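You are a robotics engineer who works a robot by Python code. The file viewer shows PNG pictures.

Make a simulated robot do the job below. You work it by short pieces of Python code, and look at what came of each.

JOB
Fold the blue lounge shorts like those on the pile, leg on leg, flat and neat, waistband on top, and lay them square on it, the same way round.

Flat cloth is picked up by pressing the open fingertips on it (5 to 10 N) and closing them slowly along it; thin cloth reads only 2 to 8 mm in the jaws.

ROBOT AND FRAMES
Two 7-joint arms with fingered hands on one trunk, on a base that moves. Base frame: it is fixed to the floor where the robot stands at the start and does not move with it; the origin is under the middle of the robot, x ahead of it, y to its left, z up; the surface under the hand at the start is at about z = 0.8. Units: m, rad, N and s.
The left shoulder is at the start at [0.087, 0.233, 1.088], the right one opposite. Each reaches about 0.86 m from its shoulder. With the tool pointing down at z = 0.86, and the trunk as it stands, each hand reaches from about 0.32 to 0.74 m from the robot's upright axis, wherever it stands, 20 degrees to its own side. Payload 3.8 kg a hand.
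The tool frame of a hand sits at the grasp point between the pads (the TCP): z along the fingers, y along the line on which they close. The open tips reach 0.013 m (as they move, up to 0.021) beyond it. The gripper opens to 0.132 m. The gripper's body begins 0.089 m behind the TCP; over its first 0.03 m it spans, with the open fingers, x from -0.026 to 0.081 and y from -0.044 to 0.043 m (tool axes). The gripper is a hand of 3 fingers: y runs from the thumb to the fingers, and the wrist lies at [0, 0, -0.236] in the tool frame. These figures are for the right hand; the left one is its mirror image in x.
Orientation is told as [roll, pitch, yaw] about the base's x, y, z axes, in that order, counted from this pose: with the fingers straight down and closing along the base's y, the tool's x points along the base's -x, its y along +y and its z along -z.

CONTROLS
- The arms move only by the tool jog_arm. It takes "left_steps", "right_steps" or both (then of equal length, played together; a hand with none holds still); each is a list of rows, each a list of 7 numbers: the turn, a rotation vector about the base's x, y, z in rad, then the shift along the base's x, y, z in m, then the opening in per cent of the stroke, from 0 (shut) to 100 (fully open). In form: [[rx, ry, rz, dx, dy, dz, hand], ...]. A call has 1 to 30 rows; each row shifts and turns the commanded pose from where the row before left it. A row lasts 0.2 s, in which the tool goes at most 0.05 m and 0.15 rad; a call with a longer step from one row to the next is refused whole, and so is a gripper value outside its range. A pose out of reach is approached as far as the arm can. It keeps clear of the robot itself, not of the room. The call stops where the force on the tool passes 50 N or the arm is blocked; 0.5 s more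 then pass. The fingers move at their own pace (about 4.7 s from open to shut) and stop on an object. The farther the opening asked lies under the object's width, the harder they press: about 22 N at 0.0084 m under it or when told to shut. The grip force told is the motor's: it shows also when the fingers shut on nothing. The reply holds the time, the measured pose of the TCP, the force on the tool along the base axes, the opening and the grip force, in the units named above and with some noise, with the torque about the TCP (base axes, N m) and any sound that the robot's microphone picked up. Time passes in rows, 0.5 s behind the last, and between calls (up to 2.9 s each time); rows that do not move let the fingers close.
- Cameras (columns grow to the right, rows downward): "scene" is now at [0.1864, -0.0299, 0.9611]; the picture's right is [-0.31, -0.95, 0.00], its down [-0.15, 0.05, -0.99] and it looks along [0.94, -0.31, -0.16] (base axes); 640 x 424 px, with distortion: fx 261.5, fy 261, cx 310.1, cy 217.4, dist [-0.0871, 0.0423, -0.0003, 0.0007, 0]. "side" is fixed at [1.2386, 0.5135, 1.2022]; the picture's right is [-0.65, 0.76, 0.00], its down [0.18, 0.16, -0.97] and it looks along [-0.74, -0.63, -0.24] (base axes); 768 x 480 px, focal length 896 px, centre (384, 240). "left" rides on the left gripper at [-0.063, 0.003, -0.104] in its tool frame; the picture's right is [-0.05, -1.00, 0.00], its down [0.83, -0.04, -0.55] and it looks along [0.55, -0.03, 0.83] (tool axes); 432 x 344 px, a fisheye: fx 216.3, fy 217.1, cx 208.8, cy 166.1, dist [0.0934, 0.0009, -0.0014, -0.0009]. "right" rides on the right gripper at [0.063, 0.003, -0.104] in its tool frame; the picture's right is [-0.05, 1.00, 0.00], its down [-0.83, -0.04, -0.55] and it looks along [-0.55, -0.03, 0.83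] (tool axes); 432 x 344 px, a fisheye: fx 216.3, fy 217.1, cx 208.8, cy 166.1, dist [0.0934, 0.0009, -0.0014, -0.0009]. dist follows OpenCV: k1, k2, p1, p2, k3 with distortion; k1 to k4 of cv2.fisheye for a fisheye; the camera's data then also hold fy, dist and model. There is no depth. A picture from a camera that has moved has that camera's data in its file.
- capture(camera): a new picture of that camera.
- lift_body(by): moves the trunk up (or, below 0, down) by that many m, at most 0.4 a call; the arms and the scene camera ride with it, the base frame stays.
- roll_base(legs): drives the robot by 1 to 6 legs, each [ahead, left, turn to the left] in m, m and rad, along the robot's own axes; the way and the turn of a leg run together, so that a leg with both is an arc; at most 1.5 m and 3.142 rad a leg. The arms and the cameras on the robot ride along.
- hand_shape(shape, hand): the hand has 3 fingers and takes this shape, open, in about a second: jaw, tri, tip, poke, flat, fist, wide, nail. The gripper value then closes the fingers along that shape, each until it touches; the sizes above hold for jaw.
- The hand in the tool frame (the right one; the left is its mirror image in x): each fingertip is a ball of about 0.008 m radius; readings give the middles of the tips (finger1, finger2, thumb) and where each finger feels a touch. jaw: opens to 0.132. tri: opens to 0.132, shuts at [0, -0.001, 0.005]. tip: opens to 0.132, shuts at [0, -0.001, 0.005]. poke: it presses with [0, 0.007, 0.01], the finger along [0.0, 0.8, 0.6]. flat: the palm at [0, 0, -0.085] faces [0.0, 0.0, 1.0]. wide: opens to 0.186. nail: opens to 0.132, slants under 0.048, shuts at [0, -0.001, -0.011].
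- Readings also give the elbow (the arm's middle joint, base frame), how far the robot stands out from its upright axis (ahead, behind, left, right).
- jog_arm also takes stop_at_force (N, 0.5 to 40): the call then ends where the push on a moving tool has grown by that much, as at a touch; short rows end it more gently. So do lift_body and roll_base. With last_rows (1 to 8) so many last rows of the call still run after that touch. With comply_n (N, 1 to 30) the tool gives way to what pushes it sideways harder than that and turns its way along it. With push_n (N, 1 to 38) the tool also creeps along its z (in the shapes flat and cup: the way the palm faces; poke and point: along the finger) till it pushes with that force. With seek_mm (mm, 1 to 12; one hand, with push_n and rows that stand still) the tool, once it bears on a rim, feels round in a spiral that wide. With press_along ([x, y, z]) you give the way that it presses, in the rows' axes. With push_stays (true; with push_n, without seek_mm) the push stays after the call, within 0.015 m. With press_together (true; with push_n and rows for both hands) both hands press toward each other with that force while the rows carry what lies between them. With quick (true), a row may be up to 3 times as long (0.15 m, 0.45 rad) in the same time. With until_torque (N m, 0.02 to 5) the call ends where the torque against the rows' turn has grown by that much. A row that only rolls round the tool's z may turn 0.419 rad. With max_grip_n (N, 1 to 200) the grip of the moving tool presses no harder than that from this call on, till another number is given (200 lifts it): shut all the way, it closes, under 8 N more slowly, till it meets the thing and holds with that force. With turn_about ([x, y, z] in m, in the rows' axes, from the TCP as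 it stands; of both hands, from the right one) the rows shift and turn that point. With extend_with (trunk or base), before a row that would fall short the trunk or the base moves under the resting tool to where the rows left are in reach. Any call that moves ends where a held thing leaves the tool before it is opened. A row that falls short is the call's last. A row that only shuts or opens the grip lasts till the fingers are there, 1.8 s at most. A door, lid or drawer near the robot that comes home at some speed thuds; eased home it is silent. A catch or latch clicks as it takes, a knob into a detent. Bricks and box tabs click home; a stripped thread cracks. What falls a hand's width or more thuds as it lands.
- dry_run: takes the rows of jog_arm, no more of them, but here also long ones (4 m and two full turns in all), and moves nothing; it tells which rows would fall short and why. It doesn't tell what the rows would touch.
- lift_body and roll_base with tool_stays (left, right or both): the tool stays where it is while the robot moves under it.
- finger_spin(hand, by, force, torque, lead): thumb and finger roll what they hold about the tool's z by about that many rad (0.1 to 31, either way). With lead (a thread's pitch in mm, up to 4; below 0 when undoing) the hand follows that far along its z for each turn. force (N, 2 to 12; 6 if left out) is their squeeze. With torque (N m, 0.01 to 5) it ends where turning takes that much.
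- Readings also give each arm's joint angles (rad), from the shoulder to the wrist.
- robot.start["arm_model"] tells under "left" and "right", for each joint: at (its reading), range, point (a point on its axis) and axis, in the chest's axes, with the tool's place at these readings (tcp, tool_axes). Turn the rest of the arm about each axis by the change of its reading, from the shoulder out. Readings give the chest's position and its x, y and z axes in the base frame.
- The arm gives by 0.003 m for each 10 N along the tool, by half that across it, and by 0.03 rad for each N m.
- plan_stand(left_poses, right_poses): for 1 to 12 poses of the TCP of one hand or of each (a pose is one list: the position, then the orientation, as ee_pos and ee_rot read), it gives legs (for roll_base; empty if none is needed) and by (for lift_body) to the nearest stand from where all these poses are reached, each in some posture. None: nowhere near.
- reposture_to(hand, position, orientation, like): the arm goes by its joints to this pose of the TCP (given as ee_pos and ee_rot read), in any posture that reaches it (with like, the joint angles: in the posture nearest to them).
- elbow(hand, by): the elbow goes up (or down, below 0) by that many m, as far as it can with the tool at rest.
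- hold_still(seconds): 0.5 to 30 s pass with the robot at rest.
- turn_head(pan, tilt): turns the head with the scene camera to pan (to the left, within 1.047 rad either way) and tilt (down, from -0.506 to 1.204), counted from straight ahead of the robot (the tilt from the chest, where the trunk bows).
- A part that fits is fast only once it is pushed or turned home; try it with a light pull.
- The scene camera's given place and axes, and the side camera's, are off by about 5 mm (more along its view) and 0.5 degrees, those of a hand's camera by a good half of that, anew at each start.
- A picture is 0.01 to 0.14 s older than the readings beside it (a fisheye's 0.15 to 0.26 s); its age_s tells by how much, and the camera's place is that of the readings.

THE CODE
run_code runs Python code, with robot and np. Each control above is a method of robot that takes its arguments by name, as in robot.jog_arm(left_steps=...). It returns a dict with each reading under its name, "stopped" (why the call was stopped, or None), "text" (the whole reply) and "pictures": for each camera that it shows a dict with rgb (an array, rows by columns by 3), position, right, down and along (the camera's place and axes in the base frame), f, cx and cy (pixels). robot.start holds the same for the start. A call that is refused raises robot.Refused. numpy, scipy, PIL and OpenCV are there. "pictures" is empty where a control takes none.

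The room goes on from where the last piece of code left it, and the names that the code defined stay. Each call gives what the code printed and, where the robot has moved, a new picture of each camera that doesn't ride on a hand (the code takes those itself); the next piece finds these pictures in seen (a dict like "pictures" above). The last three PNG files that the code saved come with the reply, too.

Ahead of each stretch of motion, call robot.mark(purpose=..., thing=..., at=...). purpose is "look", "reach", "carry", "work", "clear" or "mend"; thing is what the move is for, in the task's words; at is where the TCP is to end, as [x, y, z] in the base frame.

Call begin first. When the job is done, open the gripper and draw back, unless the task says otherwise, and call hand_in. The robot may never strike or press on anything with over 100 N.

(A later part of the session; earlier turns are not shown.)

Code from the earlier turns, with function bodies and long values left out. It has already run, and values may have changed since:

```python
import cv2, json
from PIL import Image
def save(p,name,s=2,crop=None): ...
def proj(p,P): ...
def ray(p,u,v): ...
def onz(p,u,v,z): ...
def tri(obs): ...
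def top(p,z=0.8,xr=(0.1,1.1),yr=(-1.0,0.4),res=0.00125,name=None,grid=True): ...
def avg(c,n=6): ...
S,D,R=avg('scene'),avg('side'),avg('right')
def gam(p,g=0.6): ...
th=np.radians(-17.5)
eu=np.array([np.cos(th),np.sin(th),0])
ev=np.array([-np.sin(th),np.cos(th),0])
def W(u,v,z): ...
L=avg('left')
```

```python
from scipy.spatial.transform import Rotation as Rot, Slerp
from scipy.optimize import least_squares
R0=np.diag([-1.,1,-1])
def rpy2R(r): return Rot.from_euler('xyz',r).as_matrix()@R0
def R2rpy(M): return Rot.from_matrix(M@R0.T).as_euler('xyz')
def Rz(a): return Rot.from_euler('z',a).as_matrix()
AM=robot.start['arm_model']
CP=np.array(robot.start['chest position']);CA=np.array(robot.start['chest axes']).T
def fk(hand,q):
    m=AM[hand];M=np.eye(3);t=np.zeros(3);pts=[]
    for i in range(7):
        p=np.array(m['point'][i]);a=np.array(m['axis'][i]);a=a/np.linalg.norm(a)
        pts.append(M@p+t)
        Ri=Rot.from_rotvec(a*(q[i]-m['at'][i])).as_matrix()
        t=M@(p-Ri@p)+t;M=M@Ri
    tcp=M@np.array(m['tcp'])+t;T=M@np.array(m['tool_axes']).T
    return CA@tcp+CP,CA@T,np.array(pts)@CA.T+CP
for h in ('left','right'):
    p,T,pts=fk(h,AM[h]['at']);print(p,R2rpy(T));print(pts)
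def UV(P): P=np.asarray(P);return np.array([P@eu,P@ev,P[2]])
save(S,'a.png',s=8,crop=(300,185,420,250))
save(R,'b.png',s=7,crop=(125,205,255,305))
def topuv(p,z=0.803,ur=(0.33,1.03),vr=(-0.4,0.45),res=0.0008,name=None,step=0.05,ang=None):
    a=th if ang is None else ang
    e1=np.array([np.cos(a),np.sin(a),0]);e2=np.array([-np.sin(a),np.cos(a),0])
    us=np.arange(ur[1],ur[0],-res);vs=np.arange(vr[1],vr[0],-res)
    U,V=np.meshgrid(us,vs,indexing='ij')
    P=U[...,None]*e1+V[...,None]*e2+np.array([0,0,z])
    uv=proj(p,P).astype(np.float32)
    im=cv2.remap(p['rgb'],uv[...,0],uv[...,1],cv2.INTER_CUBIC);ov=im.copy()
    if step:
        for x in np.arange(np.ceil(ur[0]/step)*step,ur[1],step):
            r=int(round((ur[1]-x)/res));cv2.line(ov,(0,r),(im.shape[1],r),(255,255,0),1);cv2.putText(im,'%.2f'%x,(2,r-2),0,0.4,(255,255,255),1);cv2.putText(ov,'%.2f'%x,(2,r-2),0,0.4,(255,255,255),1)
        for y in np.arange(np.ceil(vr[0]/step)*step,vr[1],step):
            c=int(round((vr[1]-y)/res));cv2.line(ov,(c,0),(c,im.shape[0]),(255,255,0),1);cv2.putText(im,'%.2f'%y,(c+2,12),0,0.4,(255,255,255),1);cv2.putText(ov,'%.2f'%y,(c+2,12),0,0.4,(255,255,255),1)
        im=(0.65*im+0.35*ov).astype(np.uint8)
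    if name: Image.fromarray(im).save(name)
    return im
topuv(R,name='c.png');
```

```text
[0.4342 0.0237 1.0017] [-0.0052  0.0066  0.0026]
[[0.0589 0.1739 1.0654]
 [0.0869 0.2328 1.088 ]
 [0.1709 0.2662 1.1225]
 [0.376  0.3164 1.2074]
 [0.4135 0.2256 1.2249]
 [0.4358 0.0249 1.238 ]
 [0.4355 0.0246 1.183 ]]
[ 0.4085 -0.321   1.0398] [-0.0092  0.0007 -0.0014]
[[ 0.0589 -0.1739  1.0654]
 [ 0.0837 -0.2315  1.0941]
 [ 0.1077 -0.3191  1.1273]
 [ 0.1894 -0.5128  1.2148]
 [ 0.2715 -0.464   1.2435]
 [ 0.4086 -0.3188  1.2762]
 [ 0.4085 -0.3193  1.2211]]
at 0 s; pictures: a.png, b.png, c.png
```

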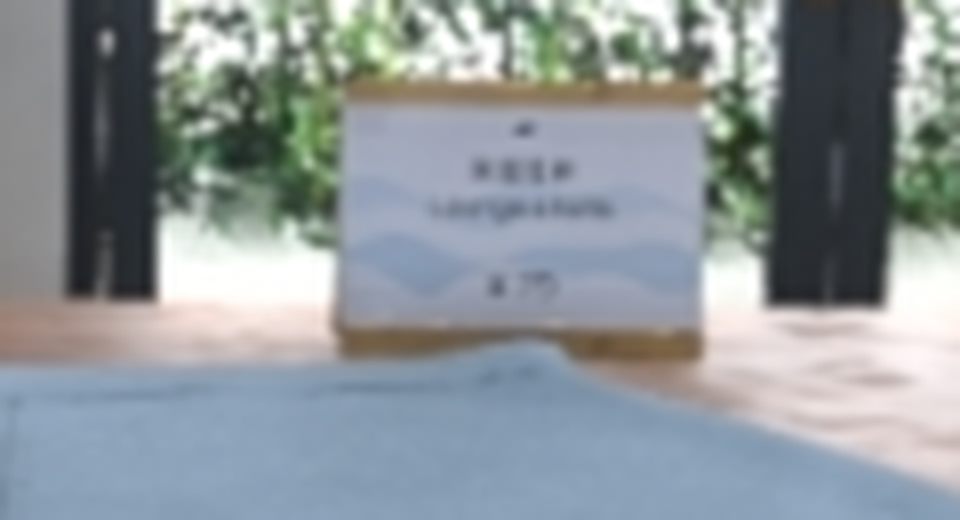

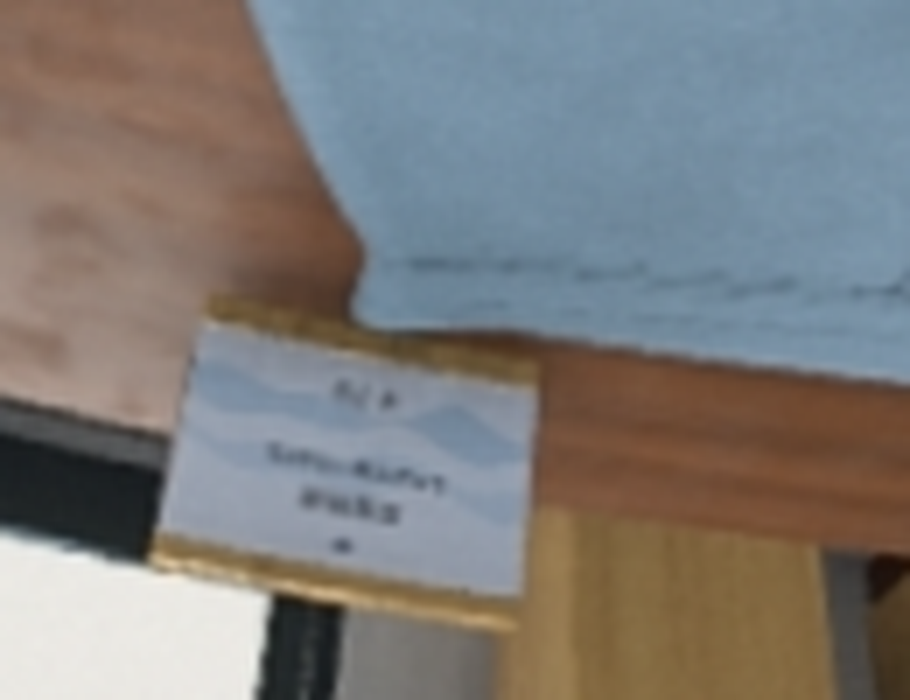

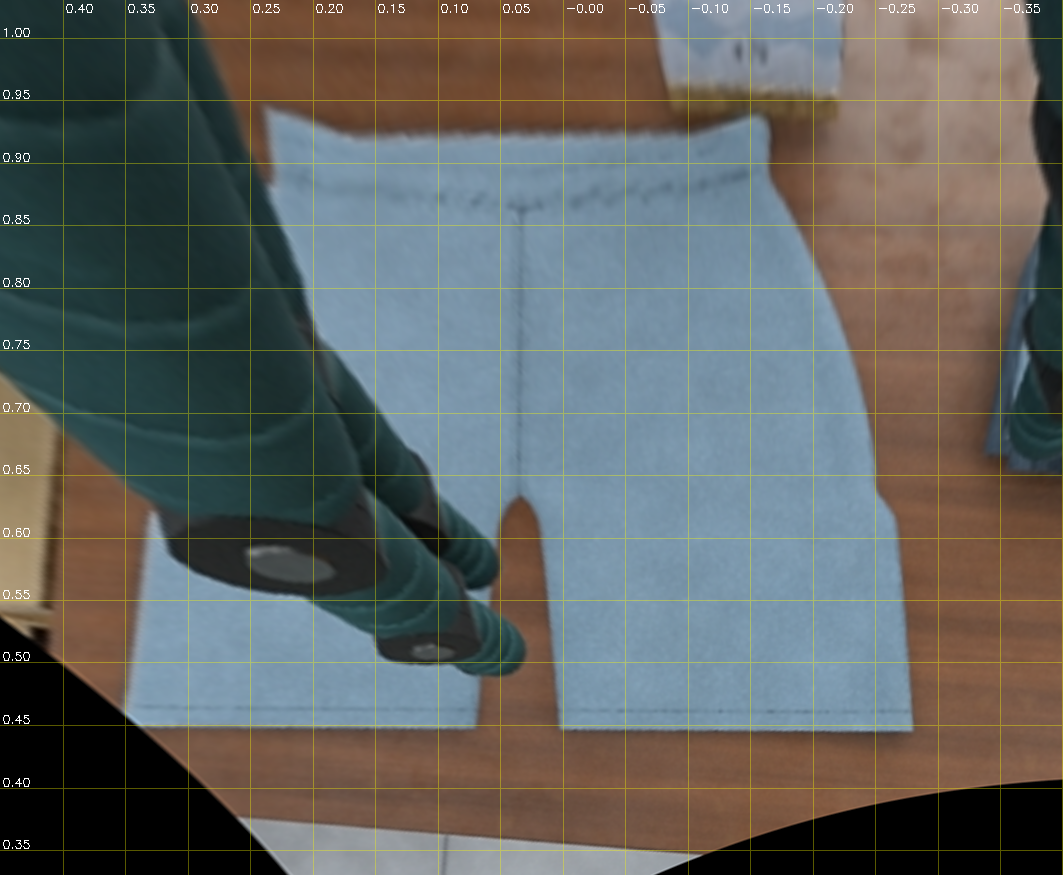

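```python
for nm,o in [('sign TL',[(S,342.5,195),(R,198,294.5)]),('sign TR',[(S,387.5,195),(R,146.3,285)]),('sign BL',[(S,342,229),(R,201.5,256)]),('sign BR',[(S,387.3,229.5),(R,154.5,246.7)]),('waist R',[(S,368,227.5),(R,176,251)])]:
    X,e=tri(o);print(nm,UV(X),e)
state=robot.start
def pose(h,st=None):
    st=st or state
    return np.array(st[h+'_ee_pos']),rpy2R(st[h+'_ee_rot'])
def ori(yaw=0,fwd=0,left=0):
    # yaw about z from the shorts' frame; then fingers lean forward (+u) / to the left (+v), degrees
    M=Rz(th+np.radians(yaw))@R0
    M=Rot.from_rotvec(-ev*np.radians(fwd)).as_matrix()@M
    return Rot.from_rotvec(eu*np.radians(left)).as_matrix()@M
def rows_of(p0,M0,wps):
    rows=[]
    for p,M,g in wps:
        rows.append([*Rot.from_matrix(M@M0.T).as_rotvec(),*(p-p0),g]);p0,M0=p,M
    return [[float(x) for x in r] for r in rows]
def dry(stand,lw=None,rw=None):
    ur,vr,h=stand;o=W(ur,vr,0);A=Rz(th+np.radians(h))
    x,y,hd=state['robot x, y, heading'];B=Rz(hd);ob=np.array([x,y,0])
    kw={}
    for hand,w in (('left',lw),('right',rw)):
        if w: kw[hand+'_steps']=rows_of(*pose(hand),[(B@A.T@(p-o)+ob,B@A.T@M,100) for p,M in w])
    try: return robot.dry_run(**kw)['text']
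    except robot.Refused as e: return 'REF '+str(e)
print(ori(0,20,0)[:,2]@eu, ori(0,0,20)[:,2]@ev)
for st in [(0.15,-0.1,-25),(0.15,-0.15,-15),(0.15,-0.05,-25),(0.16,-0.1,-20)]:
  for f in (0,12):
    lw=[(W(.88,-.15,.9),ori(0,f+10)),(W(.895,-.155,.812),ori(0,f)),(W(.89,-.075,.92),ori(0,f+10))]
    rw=[(W(.475,-.27,.9),ori()),(W(.475,-.27,.812),ori()),(W(.475,-.15,.99),ori())]
    print(st,f,dry(st,lw,rw))
```

```text
sign TL [ 0.9887 -0.0815  0.8975] [array([0.5, 0.5]), array([0.6, 0.6])]
sign TR [ 0.9782 -0.219   0.8986] [array([0.7, 0.5]), array([0.7, 0.8])]
sign BL [ 0.9583 -0.0804  0.7953] [array([1.3, 1. ]), array([1.2, 1.3])]
sign BR [ 0.9521 -0.2168  0.7955] [array([1.2, 0.7]), array([1. , 1.1])]
waist R [ 0.9425 -0.1558  0.8032] [array([1.4, 1. ]), array([1.2, 1.3])]
0.3420201433256687 0.3420201433256687
(0.15, -0.1, -25) 0 every row is in reach
left fingertips at the last pose, as now bent (base frame): [[0.642, 0.406, 0.917], [0.621, 0.396, 0.913], [0.694, 0.266, 0.916]]
right fingertips at the last pose, as now bent (base frame): [[0.275, 0.153, 0.985], [0.297, 0.163, 0.985], [0.349, 0.023, 0.986]]
(0.15, -0.1, -25) 12 every row is in reach
left fingertips at the last pose, as now bent (base frame): [[0.643, 0.406, 0.92], [0.622, 0.397, 0.911], [0.695, 0.266, 0.916]]
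right fingertips at the last pose, as now bent (base frame): [[0.275, 0.153, 0.985], [0.297, 0.163, 0.985], [0.349, 0.023, 0.986]]
(0.15, -0.15, -15) 0 left hand would fall short: row 2 (row 2: the arm is stretched; short by 0.021 m and 0.035 rad; another posture of the arm reaches the last pose; with extend_with the robot looks for a place from which the rows are in reach)
left fingertips at the last pose, as now bent (base frame): [[0.69, 0.337, 0.917], [0.667, 0.33, 0.913], [0.717, 0.189, 0.916]]
right fingertips at the last pose, as now bent (base frame): [[0.285, 0.151, 0.985], [0.308, 0.158, 0.985], [0.335, 0.011, 0.986]]
(0.15, -0.15, -15) 12 every row is in reach
left fingertips at the last pose, as now bent (base frame): [[0.691, 0.337, 0.92], [0.669, 0.331, 0.911], [0.718, 0.19, 0.916]]
right fingertips at the last pose, as now bent (base frame): [[0.285, 0.151, 0.985], [0.308, 0.158, 0.985], [0.335, 0.011, 0.986]]
(0.15, -0.05, -25) 0 left hand would fall short: row 2 (row 2: the arm is stretched; short by 0.017 m and 0.035 rad; another posture of the arm reaches the last pose; with extend_with the robot looks for a place from which the rows are in reach)
left fingertips at the last pose, as now bent (base frame): [[0.663, 0.361, 0.917], [0.642, 0.351, 0.913], [0.715, 0.22, 0.916]]
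right fingertips at the last pose, as now bent (base frame): [[0.296, 0.108, 0.985], [0.318, 0.118, 0.985], [0.37, -0.022, 0.986]]
(0.15, -0.05, -25) 12 every row is in reach
left fingertips at the last pose, as now bent (base frame): [[0.664, 0.361, 0.92], [0.643, 0.351, 0.911], [0.716, 0.221, 0.916]]
right fingertips at the last pose, as now bent (base frame): [[0.296, 0.108, 0.985], [0.318, 0.118, 0.985], [0.37, -0.022, 0.986]]
(0.16, -0.1, -20) 0 every row is in reach
left fingertips at the last pose, as now bent (base frame): [[0.666, 0.345, 0.917], [0.644, 0.337, 0.913], [0.705, 0.201, 0.916]]
right fingertips at the last pose, as now bent (base frame): [[0.278, 0.125, 0.985], [0.3, 0.133, 0.985], [0.34, -0.011, 0.986]]
(0.16, -0.1, -20) 12 every row is in reach
left fingertips at the last pose, as now bent (base frame): [[0.666, 0.345, 0.92], [0.645, 0.338, 0.911], [0.706, 0.201, 0.916]]
right fingertips at the last pose, as now bent (base frame): [[0.278, 0.125, 0.985], [0.3, 0.133, 0.985], [0.34, -0.011, 0.986]]
at 0 s; pictures: scene, side
```

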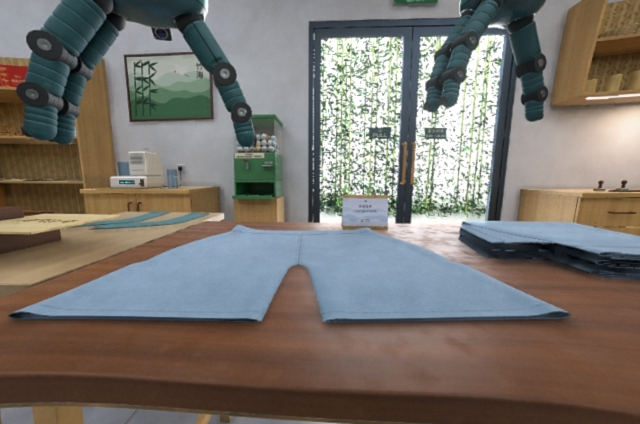

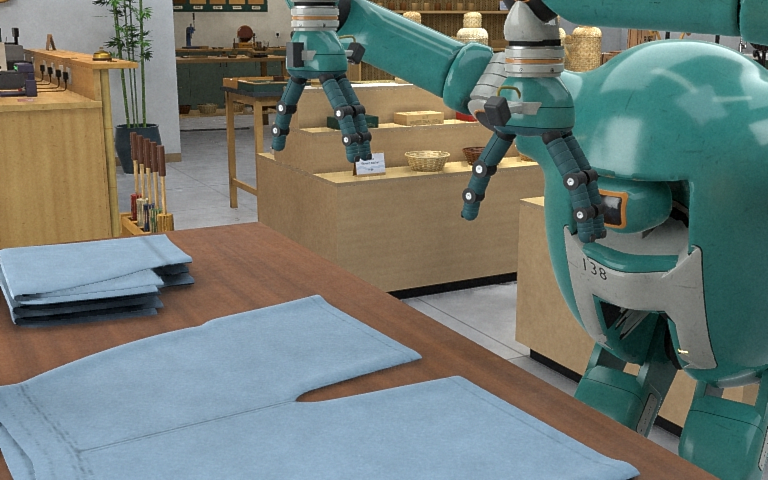

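```python
def dryshort(*a,**k):
    t=dry(*a,**k);return ' | '.join(l[:170] for l in t.split('\n') if 'fingertips' not in l)
def ride(P,s0,s1):
    a=np.radians(s1[2]-s0[2]);d=np.array(P[:2])-s0[:2]
    return np.r_[Rz(a)[:2,:2]@d+s1[:2],P[2]]
s0=np.array([0.16,-0.08,-20])
print(dryshort(s0,[(W(.87,-.13,.9),ori(0,20)),(W(.895,-.13,.812),ori(0,10)),(W(.89,-.06,.905),ori(0,15))],[(W(.475,-.25,.9),ori()),(W(.475,-.25,.812),ori()),(W(.475,-.13,.98),ori())]))
for s1 in [(0.19,0.34,-38),(0.195,0.42,-42),(0.2,0.5,-42),(0.2,0.56,-42)]:
    s1=np.array(s1)
    A=ride([.475,-.13,.98],s0,s1);B=ride([.89,-.06,.905],s0,s1);print(s1,A,B)
    for tl in (0,-20,-35):
        print('  ',tl,dryshort(s1,[(W(.88,.13,.905),ori(0,15,-15)),(W(.895,.19,.825),ori(0,15,-35))],[(W(.475,.2,.98),ori()),(W(.475,.295,.825),ori(0,0,tl))]))
```

```text
every row is in reach
[  0.19   0.34 -38.  ] [0.4741 0.1951 0.98  ] [0.8905 0.1334 0.905 ]
   0 every row is in reach
   -20 every row is in reach
   -35 every row is in reach
[  0.195   0.42  -42.   ] [0.4683 0.2556 0.98  ] [0.8793 0.1651 0.905 ]
   0 every row is in reach
   -20 every row is in reach
   -35 every row is in reach
[  0.2   0.5 -42. ] [0.4733 0.3356 0.98  ] [0.8843 0.2451 0.905 ]
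   0 every row is in reach
   -20 every row is in reach
   -35 every row is in reach
[  0.2    0.56 -42.  ] [0.4733 0.3956 0.98  ] [0.8843 0.3051 0.905 ]
   0 left hand would fall short: row 1 (row 1: the arm is stretched; short by 0.011 m and 0.017 rad; another posture of the arm reaches the last pose; with extend_with the rob
   -20 left hand would fall short: row 1 (row 1: the arm is stretched; short by 0.011 m and 0.017 rad; another posture of the arm reaches the last pose; with extend_with the rob
   -35 left hand would fall short: row 1 (row 1: the arm is stretched; short by 0.011 m and 0.017 rad; another posture of the arm reaches the last pose; with extend_with the rob
at 0 s; pictures: scene, side
```

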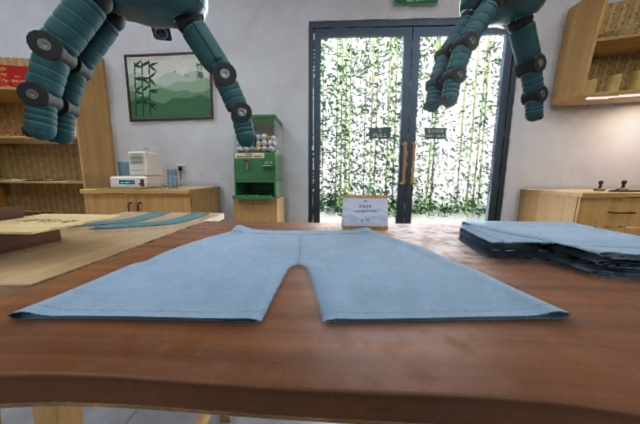

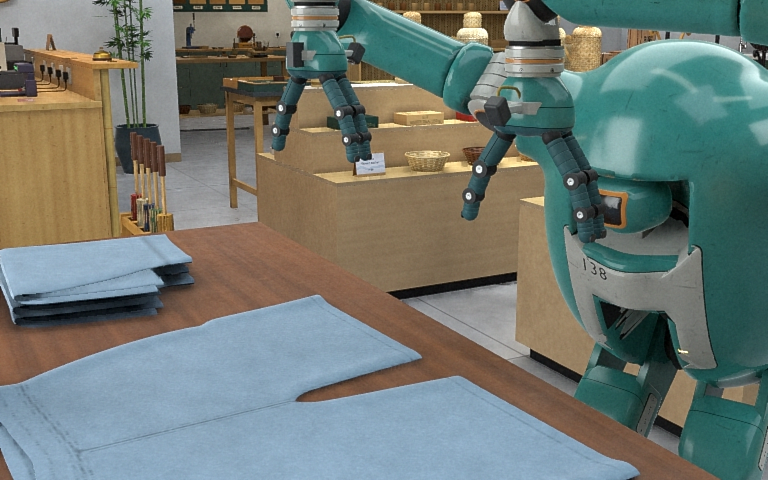

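```python
for s in [(0.17,0.0,-25),(0.17,0.05,-30),(0.175,0.1,-35),(0.18,0.15,-40),(0.18,0.1,-45),(0.18,0.2,-30),(0.185,0.27,-32)]:
    s=np.array(s);print(s)
    print('  start',dryshort(s,[(W(.87,-.13,.9),ori(0,20)),(W(.895,-.13,.812),ori(0,12))],[(W(.475,-.25,.9),ori()),(W(.475,-.25,.812),ori())]))
    for tl in (0,-30):
        print('  end',tl,dryshort(s,[(W(.88,.13,.905),ori(0,15,-15)),(W(.895,.19,.825),ori(0,15,-35))],[(W(.475,.2,.98),ori()),(W(.475,.295,.825),ori(0,0,tl))]))
```

```text
[  0.17   0.   -25.  ]
  start every row is in reach
  end 0 right hand would fall short: row 1, 2 (row 1: the arm would meet the other arm; short by 0.076 m and 0.052 rad; no clear posture reaches the last pose from here; it does 
  end -30 right hand would fall short: row 1, 2 (row 1: the arm would meet the other arm; short by 0.076 m and 0.052 rad; no clear posture reaches the last pose from here; it does 
[  0.17   0.05 -30.  ]
  start every row is in reach
  end 0 right hand would fall short: row 1, 2 (row 1: the arm would meet the other arm; short by 0.056 m and 0.035 rad; no clear posture reaches the last pose from here; it does 
  end -30 right hand would fall short: row 1, 2 (row 1: the arm would meet the other arm; short by 0.056 m and 0.035 rad; no clear posture reaches the last pose from here; it does 
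[  0.175   0.1   -35.   ]
  start every row is in reach
  end 0 right hand would fall short: row 1, 2 (row 1: the arm would meet the other arm; short by 0.028 m and 0.035 rad; no clear posture reaches the last pose from here; it does 
  end -30 right hand would fall short: row 1, 2 (row 1: the arm would meet the other arm; short by 0.028 m and 0.035 rad; no clear posture reaches the last pose from here; it does 
[  0.18   0.15 -40.  ]
  start every row is in reach
  end 0 right hand would fall short: row 2 (row 2: the arm would meet the other arm; short by 0.176 m and 0.0 rad; no clear posture reaches the last pose from here; it does with 
  end -30 right hand would fall short: row 2 (row 2: the arm would meet the other arm; short by 0.179 m and 0.524 rad; no clear posture reaches the last pose from here; it does wit
[  0.18   0.1  -45.  ]
  start every row is in reach
  end 0 right hand would fall short: row 1, 2 (row 1: the arm would meet the other arm; short by 0.113 m and 0.122 rad; no clear posture reaches the last pose from here; it does 
  end -30 right hand would fall short: row 1, 2 (row 1: the arm would meet the other arm; short by 0.113 m and 0.122 rad; no clear posture reaches the last pose from here; it does 
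[  0.18   0.2  -30.  ]
  start left hand would fall short: row 1, 2 (row 1: the arm is stretched; short by 0.03 m and 0.052 rad; no clear posture reaches the last pose from here; it does with the base 
  end 0 every row is in reach
  end -30 right hand would fall short: row 2 (row 2: the arm would meet the other arm; short by 0.082 m and 0.244 rad; no clear posture reaches the last pose from here; it does wit
[  0.185   0.27  -32.   ]
  start left hand would fall short: row 1, 2 (row 1: the arm is stretched; short by 0.083 m and 0.157 rad; no clear posture reaches the last pose from here; it does with the base
  end 0 every row is in reach
  end -30 right hand would fall short: row 2 (row 2: the arm would meet the other arm; short by 0.043 m and 0.122 rad; the last pose is in reach with the trunk moved by 0.05 m; wit
at 0 s; pictures: scene, side
```

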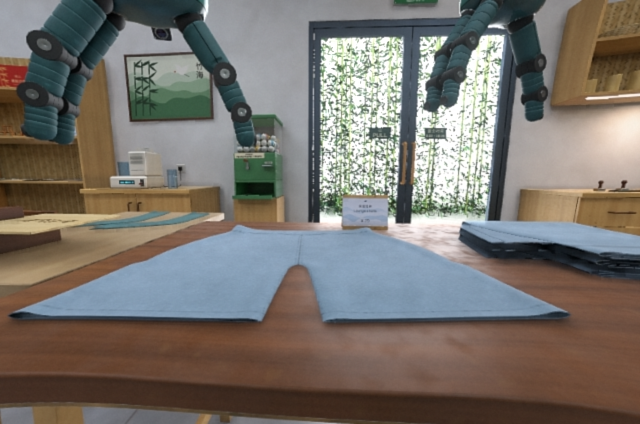

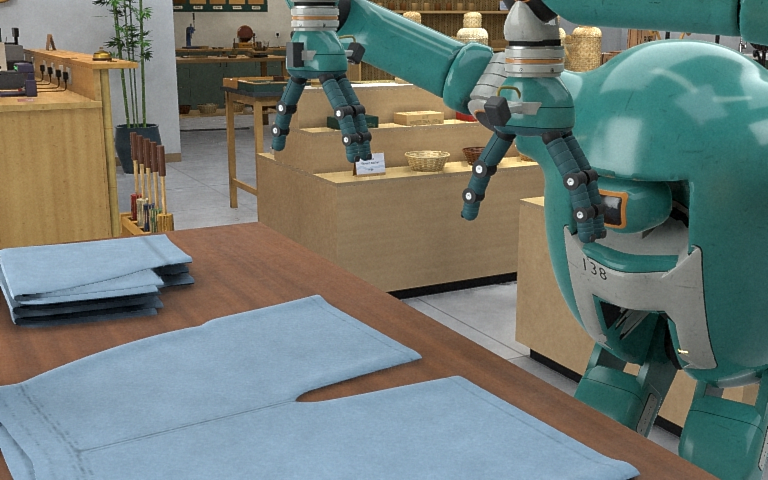

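```python
def upd(r,show=True):
    global state
    state=r
    if show:
        print('stopped:',r['stopped'],'clock',r.get('clock'))
        for h in ('left','right'):
            p,M=pose(h)
            print(h,'uvz',UV(p),'rpy',np.degrees(r[h+'_ee_rot']).round(1),'F',r[h+'_wrist_force'],'w',r[h+'_grip_width'],'gf',r[h+'_gripper_force'])
        x,y,hd=r['robot x, y, heading'];print('base',UV([x,y,0])[:2],round(np.degrees(hd-th),1))
    return r
def leg_to(stand):
    x,y,hd=state['robot x, y, heading'];ur,vr,h=stand
    d=Rz(-hd)@(W(ur,vr,0)-[x,y,0]);a=th+np.radians(h)-hd
    k=(a/2)/np.sin(a/2) if abs(a)>1e-4 else 1
    d=k*Rz(-a/2)@d
    return [float(d[0]),float(d[1]),float(a)]
s0=(0.16,-0.05,-22)
robot.mark(purpose='reach',thing='blue lounge shorts',at=[float(x) for x in W(.475,-.246,.815)])
lg=leg_to(s0);print(lg)
r=upd(robot.roll_base(legs=[lg]));print(r['text'])
R1=avg('right');L1=avg('left');save(R1,'a.png');save(L1,'b.png')
```

```text
[0.16375604833526233, -0.0442257598992899, -0.6874050545377601]
stopped: None clock 2.3
left uvz [ 0.5722 -0.1897  1.0024] rpy [ -0.3   0.4 -39.2] F [-0.2, 0.0, -0.1] w 0.132 gf 0.1
right uvz [ 0.42   -0.5001  1.0405] rpy [ -0.5   0.  -39.4] F [0.0, 0.0, 0.2] w 0.132 gf 0.1
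base [ 0.1588 -0.0509] -22.3
clock: 2.3
left_ee_pos: [0.4887, -0.353, 1.0024]
left_ee_rot: [-0.005, 0.007, -0.684]
left_wrist_force: [-0.2, 0.0, -0.1]
left_wrist_torque: [0.0, -0.03, 0.0]
left_grip_width: 0.132
left_gripper_force: 0.1
left_shape: jaw
left_fingertips: [[-0.0127, 0.0739, 0.0051], [0.0119, 0.0733, 0.0052], [0.0002, -0.0747, 0.0046]]
left_joint angles: [2.323, 0.869, -1.319, 1.796, -1.171, 1.632, -0.106]
left_elbow: [0.6292, -0.0901, 1.2079]
right_ee_pos: [0.2502, -0.6033, 1.0405]
right_ee_rot: [-0.009, 0.0, -0.688]
right_wrist_force: [0.0, 0.0, 0.2]
right_wrist_torque: [0.0, -0.01, 0.0]
right_grip_width: 0.132
right_gripper_force: 0.1
right_shape: jaw
right_fingertips: [[0.0107, 0.0739, 0.0056], [-0.0132, 0.0742, 0.0048], [0.0002, -0.0748, 0.0038]]
right_joint angles: [2.669, 1.723, -1.773, 2.012, -1.098, 1.74, 2.386]
right_elbow: [-0.0412, -0.6129, 1.2151]
trunk travel left (down, up): [-0.375, 0.106]
robot x, y, heading: [0.1361, -0.0963, -0.695]
stands out: [0.53, 0.28, 0.37, 0.59]
chest position: [0.1696, -0.122, 1.0748]
chest axes: [[0.6908, -0.5667, -0.4492], [0.6342, 0.7732, -0.0002], [0.3474, -0.2847, 0.8934]]
head pan, tilt: [-0.316, 0.162]
at 2 s; pictures: scene, side, a.png, b.png
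```

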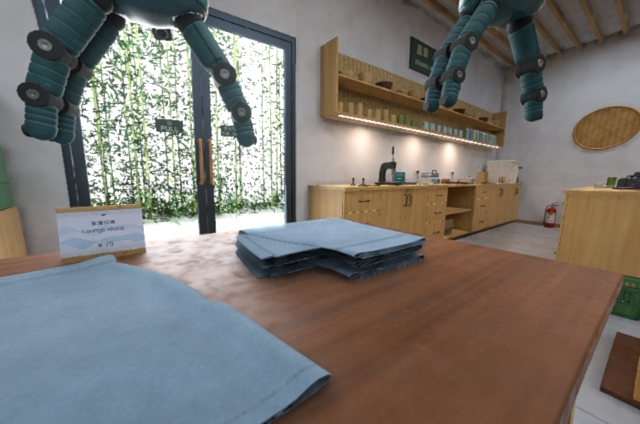

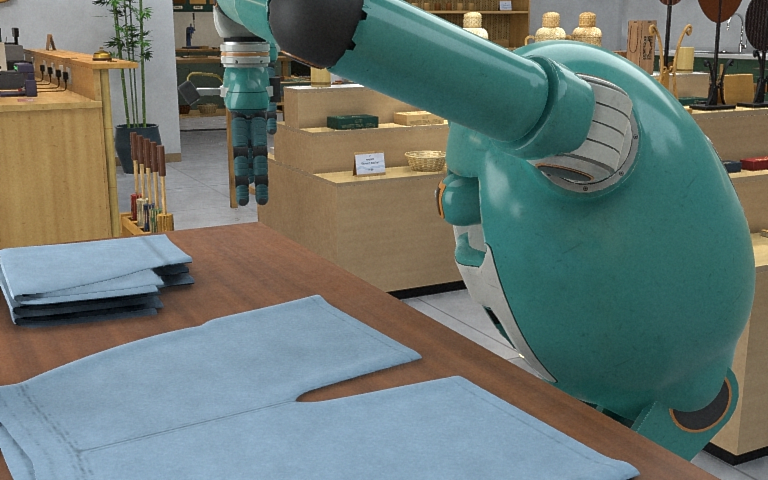

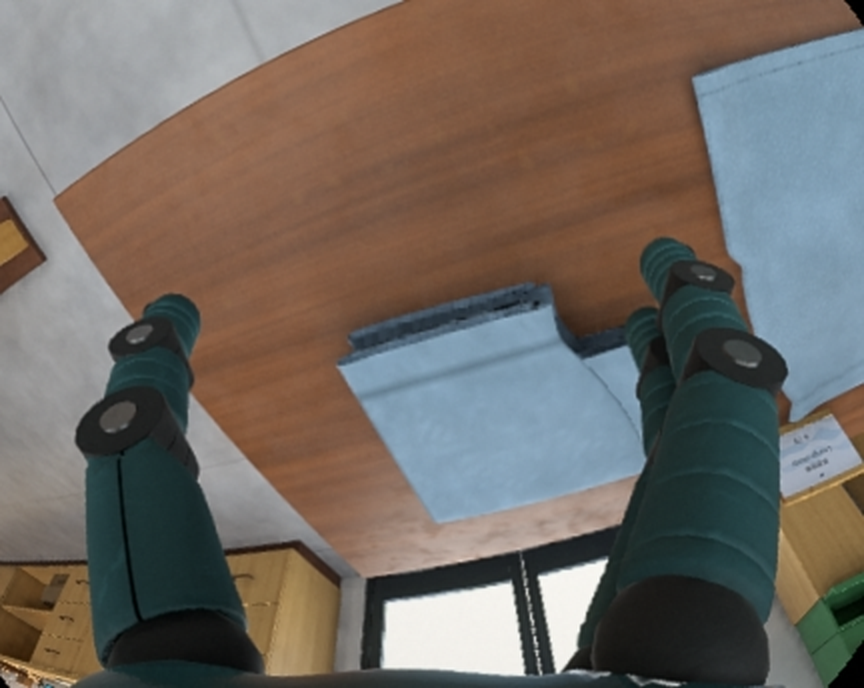

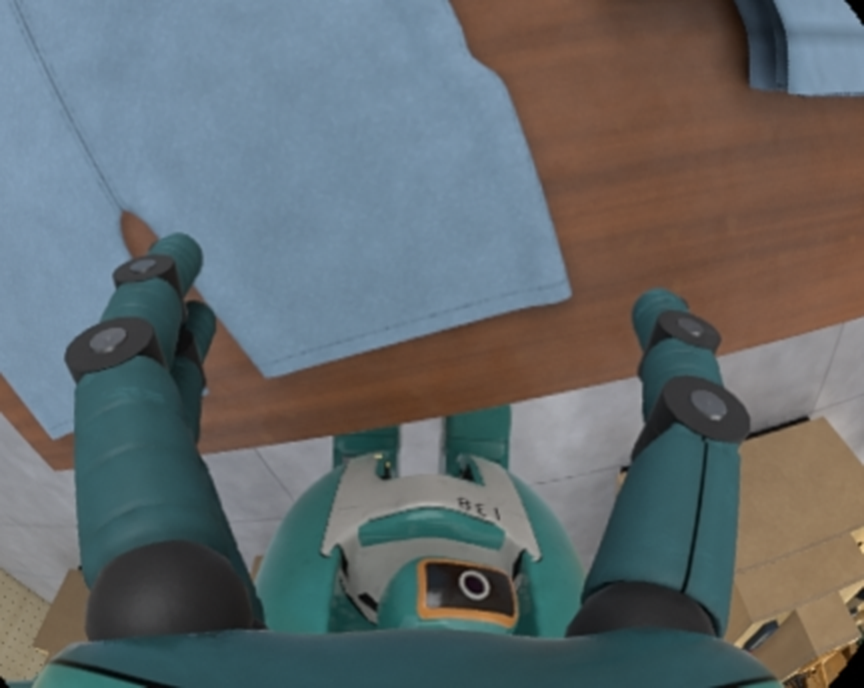

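```python
S1=avg('scene')
thp=np.radians(-23.7)
topuv(R1,z=0.842,ur=(0.5,1.0),vr=(-0.7,-0.15),res=0.0006,name='a.png',ang=thp)
topuv(L1,z=0.803,ur=(0.3,0.8),vr=(-0.45,0.2),res=0.0007,name='b.png')
save(gam(S1,.75),'c.png',s=6,crop=(225,205,435,290))
for nm,o in [('hem R',[(S1,330,375),(L1,285,148),(R1,346,38.3),(R,153,36),(D,319,295)]),('waist R',[(S1,112,255.5),(R1,396,212),(R,176,251)])]:
    X,e=tri(o);print(nm,UV(X),e)
```

```text
hem R [ 0.4413 -0.2743  0.8079] [array([7.5, 2.7]), array([-1.2, -3.8]), array([2. , 0.4]), array([ 3. , -2.3]), array([-2.4, -2.9])]
waist R [ 0.9261 -0.1571  0.8083] [array([2.6, 0.5]), array([0.6, 1.1]), array([ 1.5, -0.5])]
at 2 s; pictures: a.png, b.png, c.png
```

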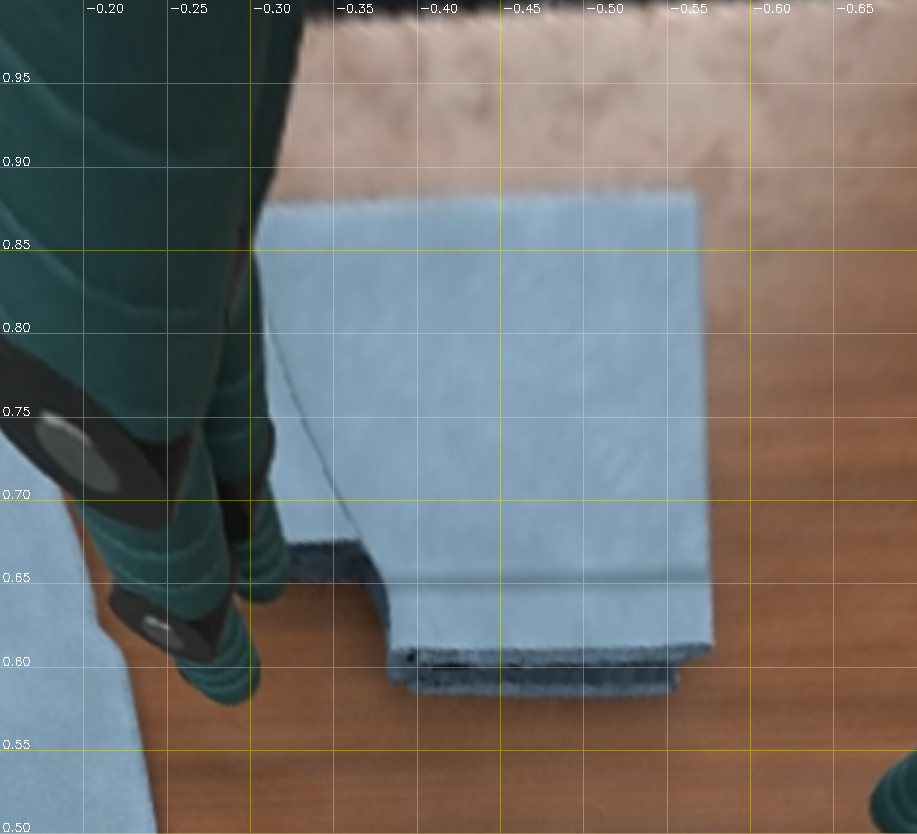

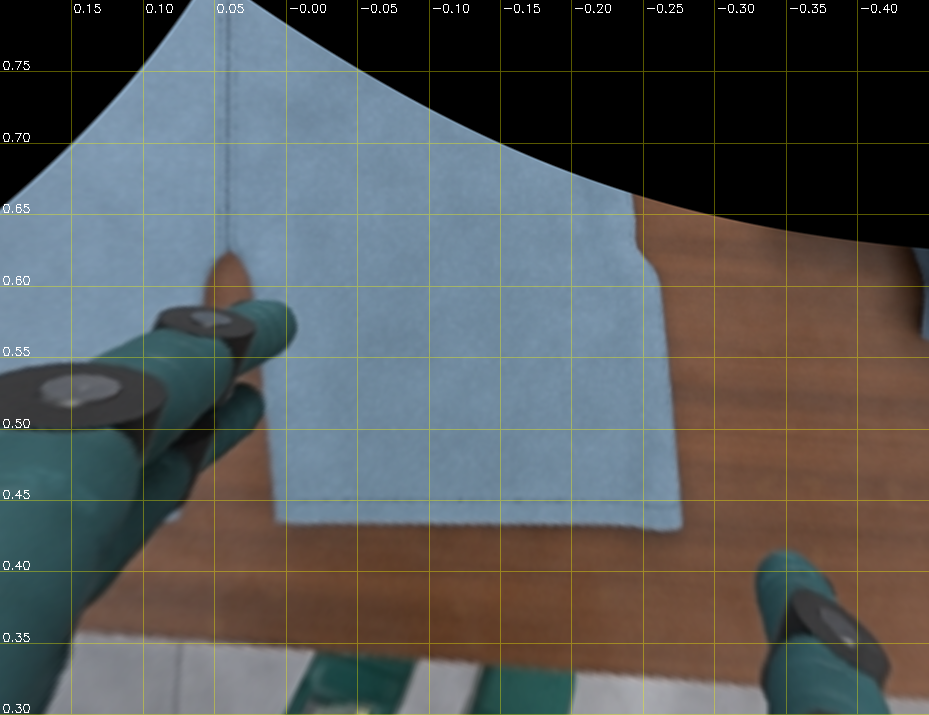

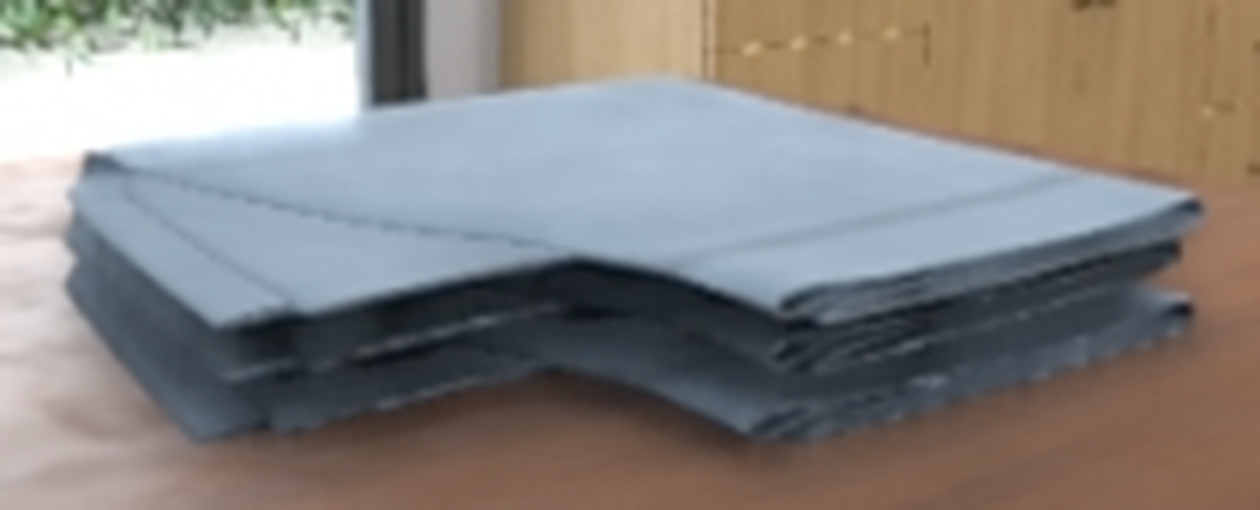

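```python
from scipy.interpolate import PchipInterpolator
def path(h,wps,n,g=None,ease=True,start=None):
    """wps: list of (p,M[,t]); smooth curve from the present pose; g: opening (number or function of 0..1)"""
    p0,M0=start or pose(h)
    P=np.array([p0]+[w[0] for w in wps]);Ms=[M0]+[w[1] for w in wps]
    if all(len(w)>2 for w in wps): T=np.array([0]+[w[2] for w in wps],float)
    else:
        d=np.linalg.norm(np.diff(P,axis=0),axis=1)+1e-4;T=np.r_[0,np.cumsum(d)]/d.sum()
    rv=np.array([Rot.from_matrix(M@M0.T).as_rotvec() for M in Ms])
    fp=PchipInterpolator(T,P);fr=PchipInterpolator(T,rv)
    s=np.arange(1,n+1)/n;e=0.35*s+0.65*(3*s*s-2*s**3) if ease else s
    out=[(fp(t),Rot.from_rotvec(fr(t)).as_matrix()@M0,g(si) if callable(g) else g) for t,si in zip(e,s)]
    return rows_of(p0,M0,out)
def chk(**kw):
    for k,v in kw.items():
        a=np.array(v);print(k,'max step',np.linalg.norm(a[:,3:6],axis=1).max().round(3),np.linalg.norm(a[:,:3],axis=1).max().round(3))
    t=robot.dry_run(**kw)['text'];t=' | '.join(l for l in t.split('\n') if 'fingertips' not in l);print(t);return 'every row is in reach' in t
def fl(v): return [float(x) for x in v]
ML=ori(0,8,1.5);MR=ori(0,0,0)
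ls=path('left',[(W(.78,-.14,.94),ori(0,8)),(W(.878,-.124,.865),ML)],18,g=30)
rs=path('right',[(W(.465,-.29,.93),ori()),(W(.472,-.244,.865),MR)],18,g=30)
if chk(left_steps=ls,right_steps=rs):
    robot.mark(purpose='reach',thing='blue lounge shorts: right hem corner and right waist corner',at=fl(W(.472,-.244,.815)))
    r=upd(robot.jog_arm(left_steps=ls,right_steps=rs));print(r['left_fingertips'],r['right_fingertips'],r['left_joint angles'],r['right_joint angles'])
    R2=avg('right');L2=avg('left');save(R2,'a.png');save(L2,'b.png')
```

```text
left_steps max step 0.025 0.052
right_steps max step 0.023 0.044
every row is in reach
stopped: None clock 6.4
left uvz [ 0.8785 -0.1247  0.8645] rpy [  1.4  -7.7 -17.7] F [-0.1, 0.0, 0.1] w 0.0386 gf 0.1
right uvz [ 0.4723 -0.2446  0.8649] rpy [  0.2   0.3 -17.8] F [-0.3, -0.2, 0.2] w 0.0393 gf 0.1
base [ 0.159  -0.0511] -22.3
[[-0.0121, 0.0277, 0.0047], [0.0114, 0.0276, 0.0048], [-0.0001, -0.0292, 0.0036]] [[0.0116, 0.0277, 0.0055], [-0.0112, 0.0279, 0.0056], [0.0005, -0.029, 0.0042]] [2.04, 0.799, -1.497, 0.932, -1.503, 1.443, -0.613] [2.426, 0.948, -1.805, 2.241, -1.325, 1.121, 2.864]
at 6 s; pictures: scene, side, a.png, b.png
```

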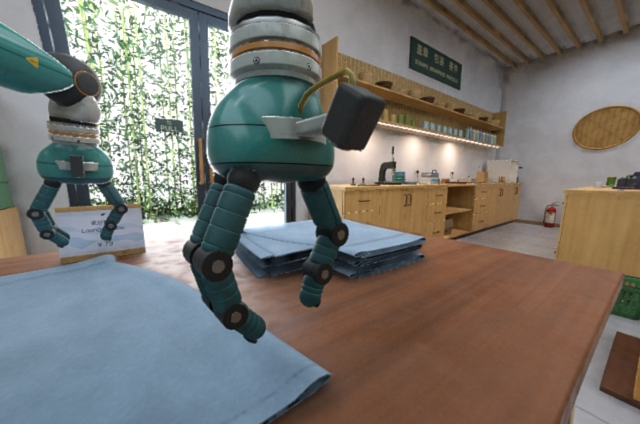

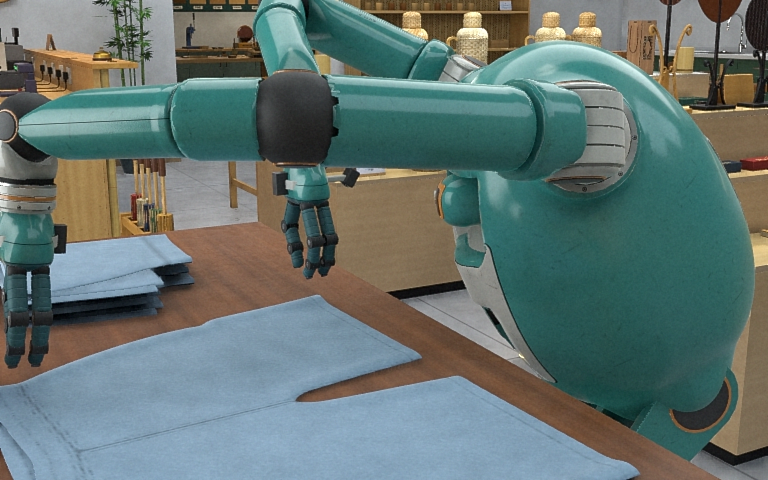

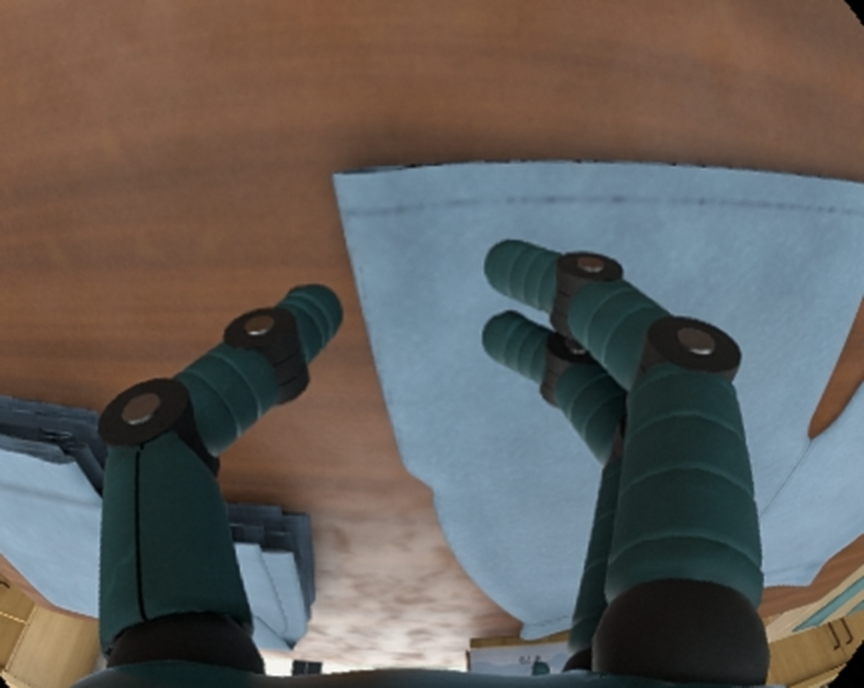

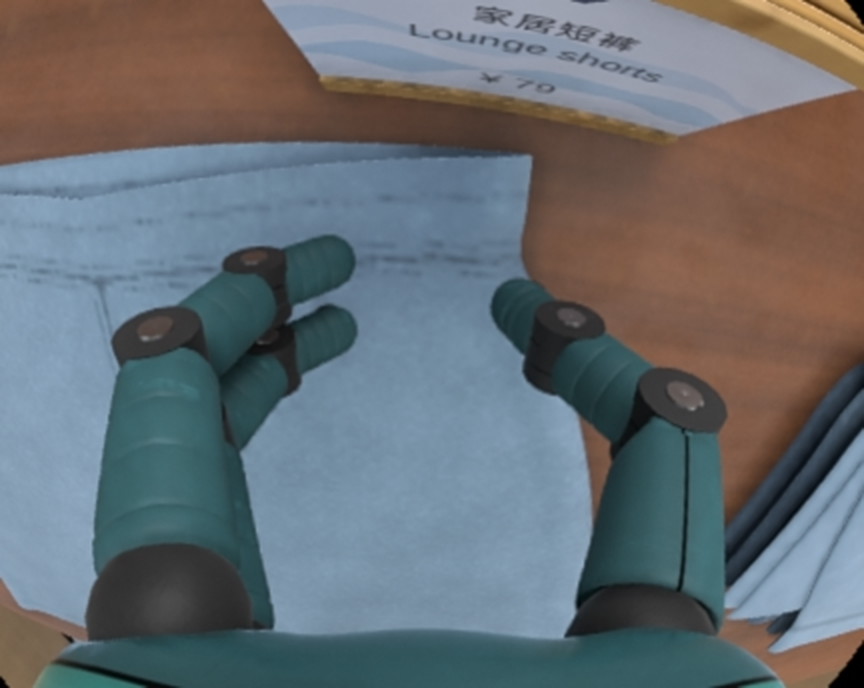

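```python
def tips(h):
    p,M=pose(h);return np.array([p+M@np.array(t) for t in state[h+'_fingertips']])
a=topuv(R2,z=0.805,ur=(0.40,0.60),vr=(-0.33,-0.13),res=0.0004,step=0.02)
b=topuv(L2,z=0.805,ur=(0.80,1.0),vr=(-0.22,-0.02),res=0.0004,step=0.02)
Image.fromarray(np.hstack([a,b])).save('a.png')
print([UV(t) for t in tips('right')],[UV(t) for t in tips('left')])
print(proj(R2,tips('right'))*2,proj(L2,tips('left'))*2)
print(tri([(R2,166.3,86.5),(R,153,36),(R1,346,38.3)]), UV(tri([(R2,166.3,86.5),(R,153,36),(R1,346,38.3)])[0]))
X,e=tri([(L2,265.5,77),(R,176,251),(S1,112,255.5)]);print(UV(X),e)
X,e=tri([(L2,160,37),(R,201.5,256),(S,342,229)]);print(UV(X),e)
```

```text
[array([ 0.4608, -0.2168,  0.8596]), array([ 0.4836, -0.2167,  0.8594]), array([ 0.4716, -0.2736,  0.8606])] [array([ 0.8911, -0.097 ,  0.8621]), array([ 0.8678, -0.097 ,  0.8589]), array([ 0.879 , -0.1538,  0.8603])]
[[510.1309 262.1556]
 [506.2949 330.1259]
 [315.355  307.6703]] [[320.1827 259.893 ]
 [325.4854 330.3677]
 [516.6732 308.5369]]
(array([ 0.34  , -0.3967,  0.8052]), [array([-2.9, -1.1]), array([ 1.9, -1. ]), array([0.4, 2. ])]) [ 0.4436 -0.2761  0.8052]
[ 0.9215 -0.1591  0.8127] [array([-5.5, -0.9]), array([ 0.8, -0.2]), array([ 3.6, -1.4])]
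[ 0.9488 -0.0811  0.7988] [array([-1.6, -1.9]), array([1.7, 0.5]), array([2. , 0.6])]
at 6 s; pictures: a.png
```

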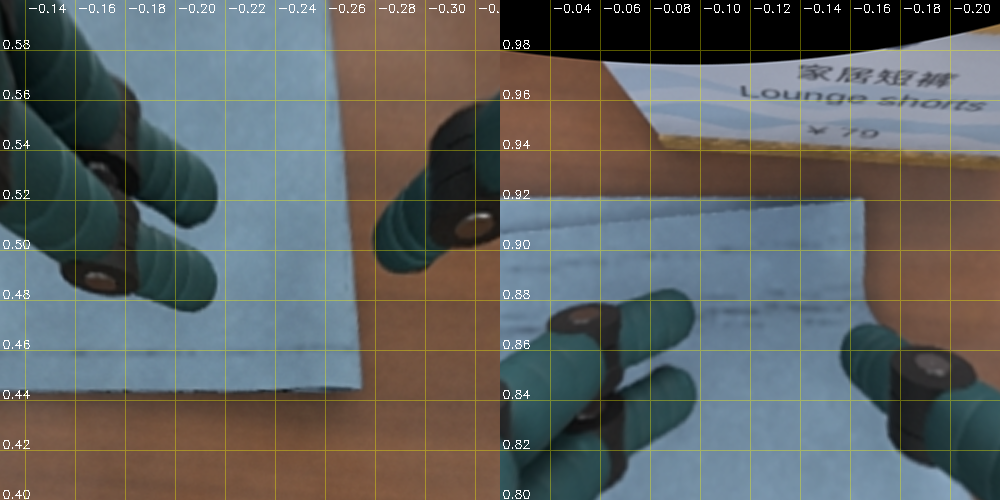

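```python
ls=path('left',[(W(.892,-.128,.823),ML)],5,g=30)
rs=path('right',[(W(.471,-.239,.821),MR)],5,g=30)
if chk(left_steps=ls,right_steps=rs):
    r=upd(robot.jog_arm(left_steps=ls,right_steps=rs))
    z=[[0,0,0,0,0,0,30]]*5
    r=upd(robot.jog_arm(left_steps=z,right_steps=z,push_n=7));print(r['text'])
    R3=avg('right',3);L3=avg('left',3);save(R3,'a.png');save(L3,'b.png')
```

```text
left_steps max step 0.011 0.002
right_steps max step 0.012 0.002
every row is in reach
stopped: None clock 7.8
left uvz [ 0.8921 -0.1282  0.8231] rpy [  1.7  -8.1 -17.7] F [-0.2, -0.1, 0.4] w 0.0386 gf 0.0
right uvz [ 0.4712 -0.239   0.8212] rpy [ -0.1   0.  -17.3] F [0.0, -0.1, 0.3] w 0.0393 gf 0.1
base [ 0.159  -0.0511] -22.3
stopped: None clock 9.3
left uvz [ 0.8923 -0.1284  0.8187] rpy [  1.7  -8.1 -17.7] F [-0.7, 0.5, 5.8] w 0.0399 gf 0.0
right uvz [ 0.4705 -0.2386  0.8125] rpy [  0.2  -0.1 -17.3] F [-1.1, 0.0, 7.8] w 0.0393 gf 0.1
base [ 0.159  -0.0511] -22.3
clock: 9.3
left_ee_pos: [0.8124, -0.3908, 0.8187]
left_ee_rot: [0.03, -0.141, -0.309]
left_wrist_force: [-0.7, 0.5, 5.8]
left_mean force: [-0.68, 0.3, 4.01]
left_wrist_torque: [0.04, 0.02, 0.01]
left_grip_width: 0.0399
left_gripper_force: 0.0
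left_shape: jaw
left_fingertips: [[-0.0121, 0.0277, 0.0047], [0.0114, 0.0276, 0.0048], [-0.0001, -0.0292, 0.0036]]
left_joint angles: [1.969, 0.709, -1.508, 0.784, -1.525, 1.374, -0.679]
left_elbow: [0.639, -0.126, 1.0859]
right_ee_pos: [0.377, -0.369, 0.8125]
right_ee_rot: [0.003, -0.002, -0.302]
right_wrist_force: [-1.1, 0.0, 7.8]
right_mean force: [-0.21, 0.06, 2.85]
right_wrist_torque: [0.21, -0.06, 0.02]
right_grip_width: 0.0393
right_gripper_force: 0.1
right_shape: jaw
right_fingertips: [[0.0116, 0.0271, 0.005], [-0.0132, 0.0264, 0.0052], [0.0005, -0.029, 0.0042]]
right_joint angles: [2.337, 0.866, -1.878, 2.239, -1.492, 1.035, 2.953]
right_elbow: [0.2301, -0.584, 1.1981]
left joints allow a turn about the tool's z of: [2.269, -3.665]
right joints allow a turn about the tool's z of: [0.0, -5.934]
trunk travel left (down, up): [-0.375, 0.106]
robot x, y, heading: [0.1363, -0.0966, -0.695]
stands out: [0.78, 0.28, 0.37, 0.39]
chest position: [0.1691, -0.1222, 1.0754]
chest axes: [[0.6912, -0.5673, -0.4477], [0.6345, 0.7729, 0.0001], [0.346, -0.2841, 0.8942]]
head pan, tilt: [-0.316, 0.162]
at 9 s; pictures: scene, side, a.png, b.png
```

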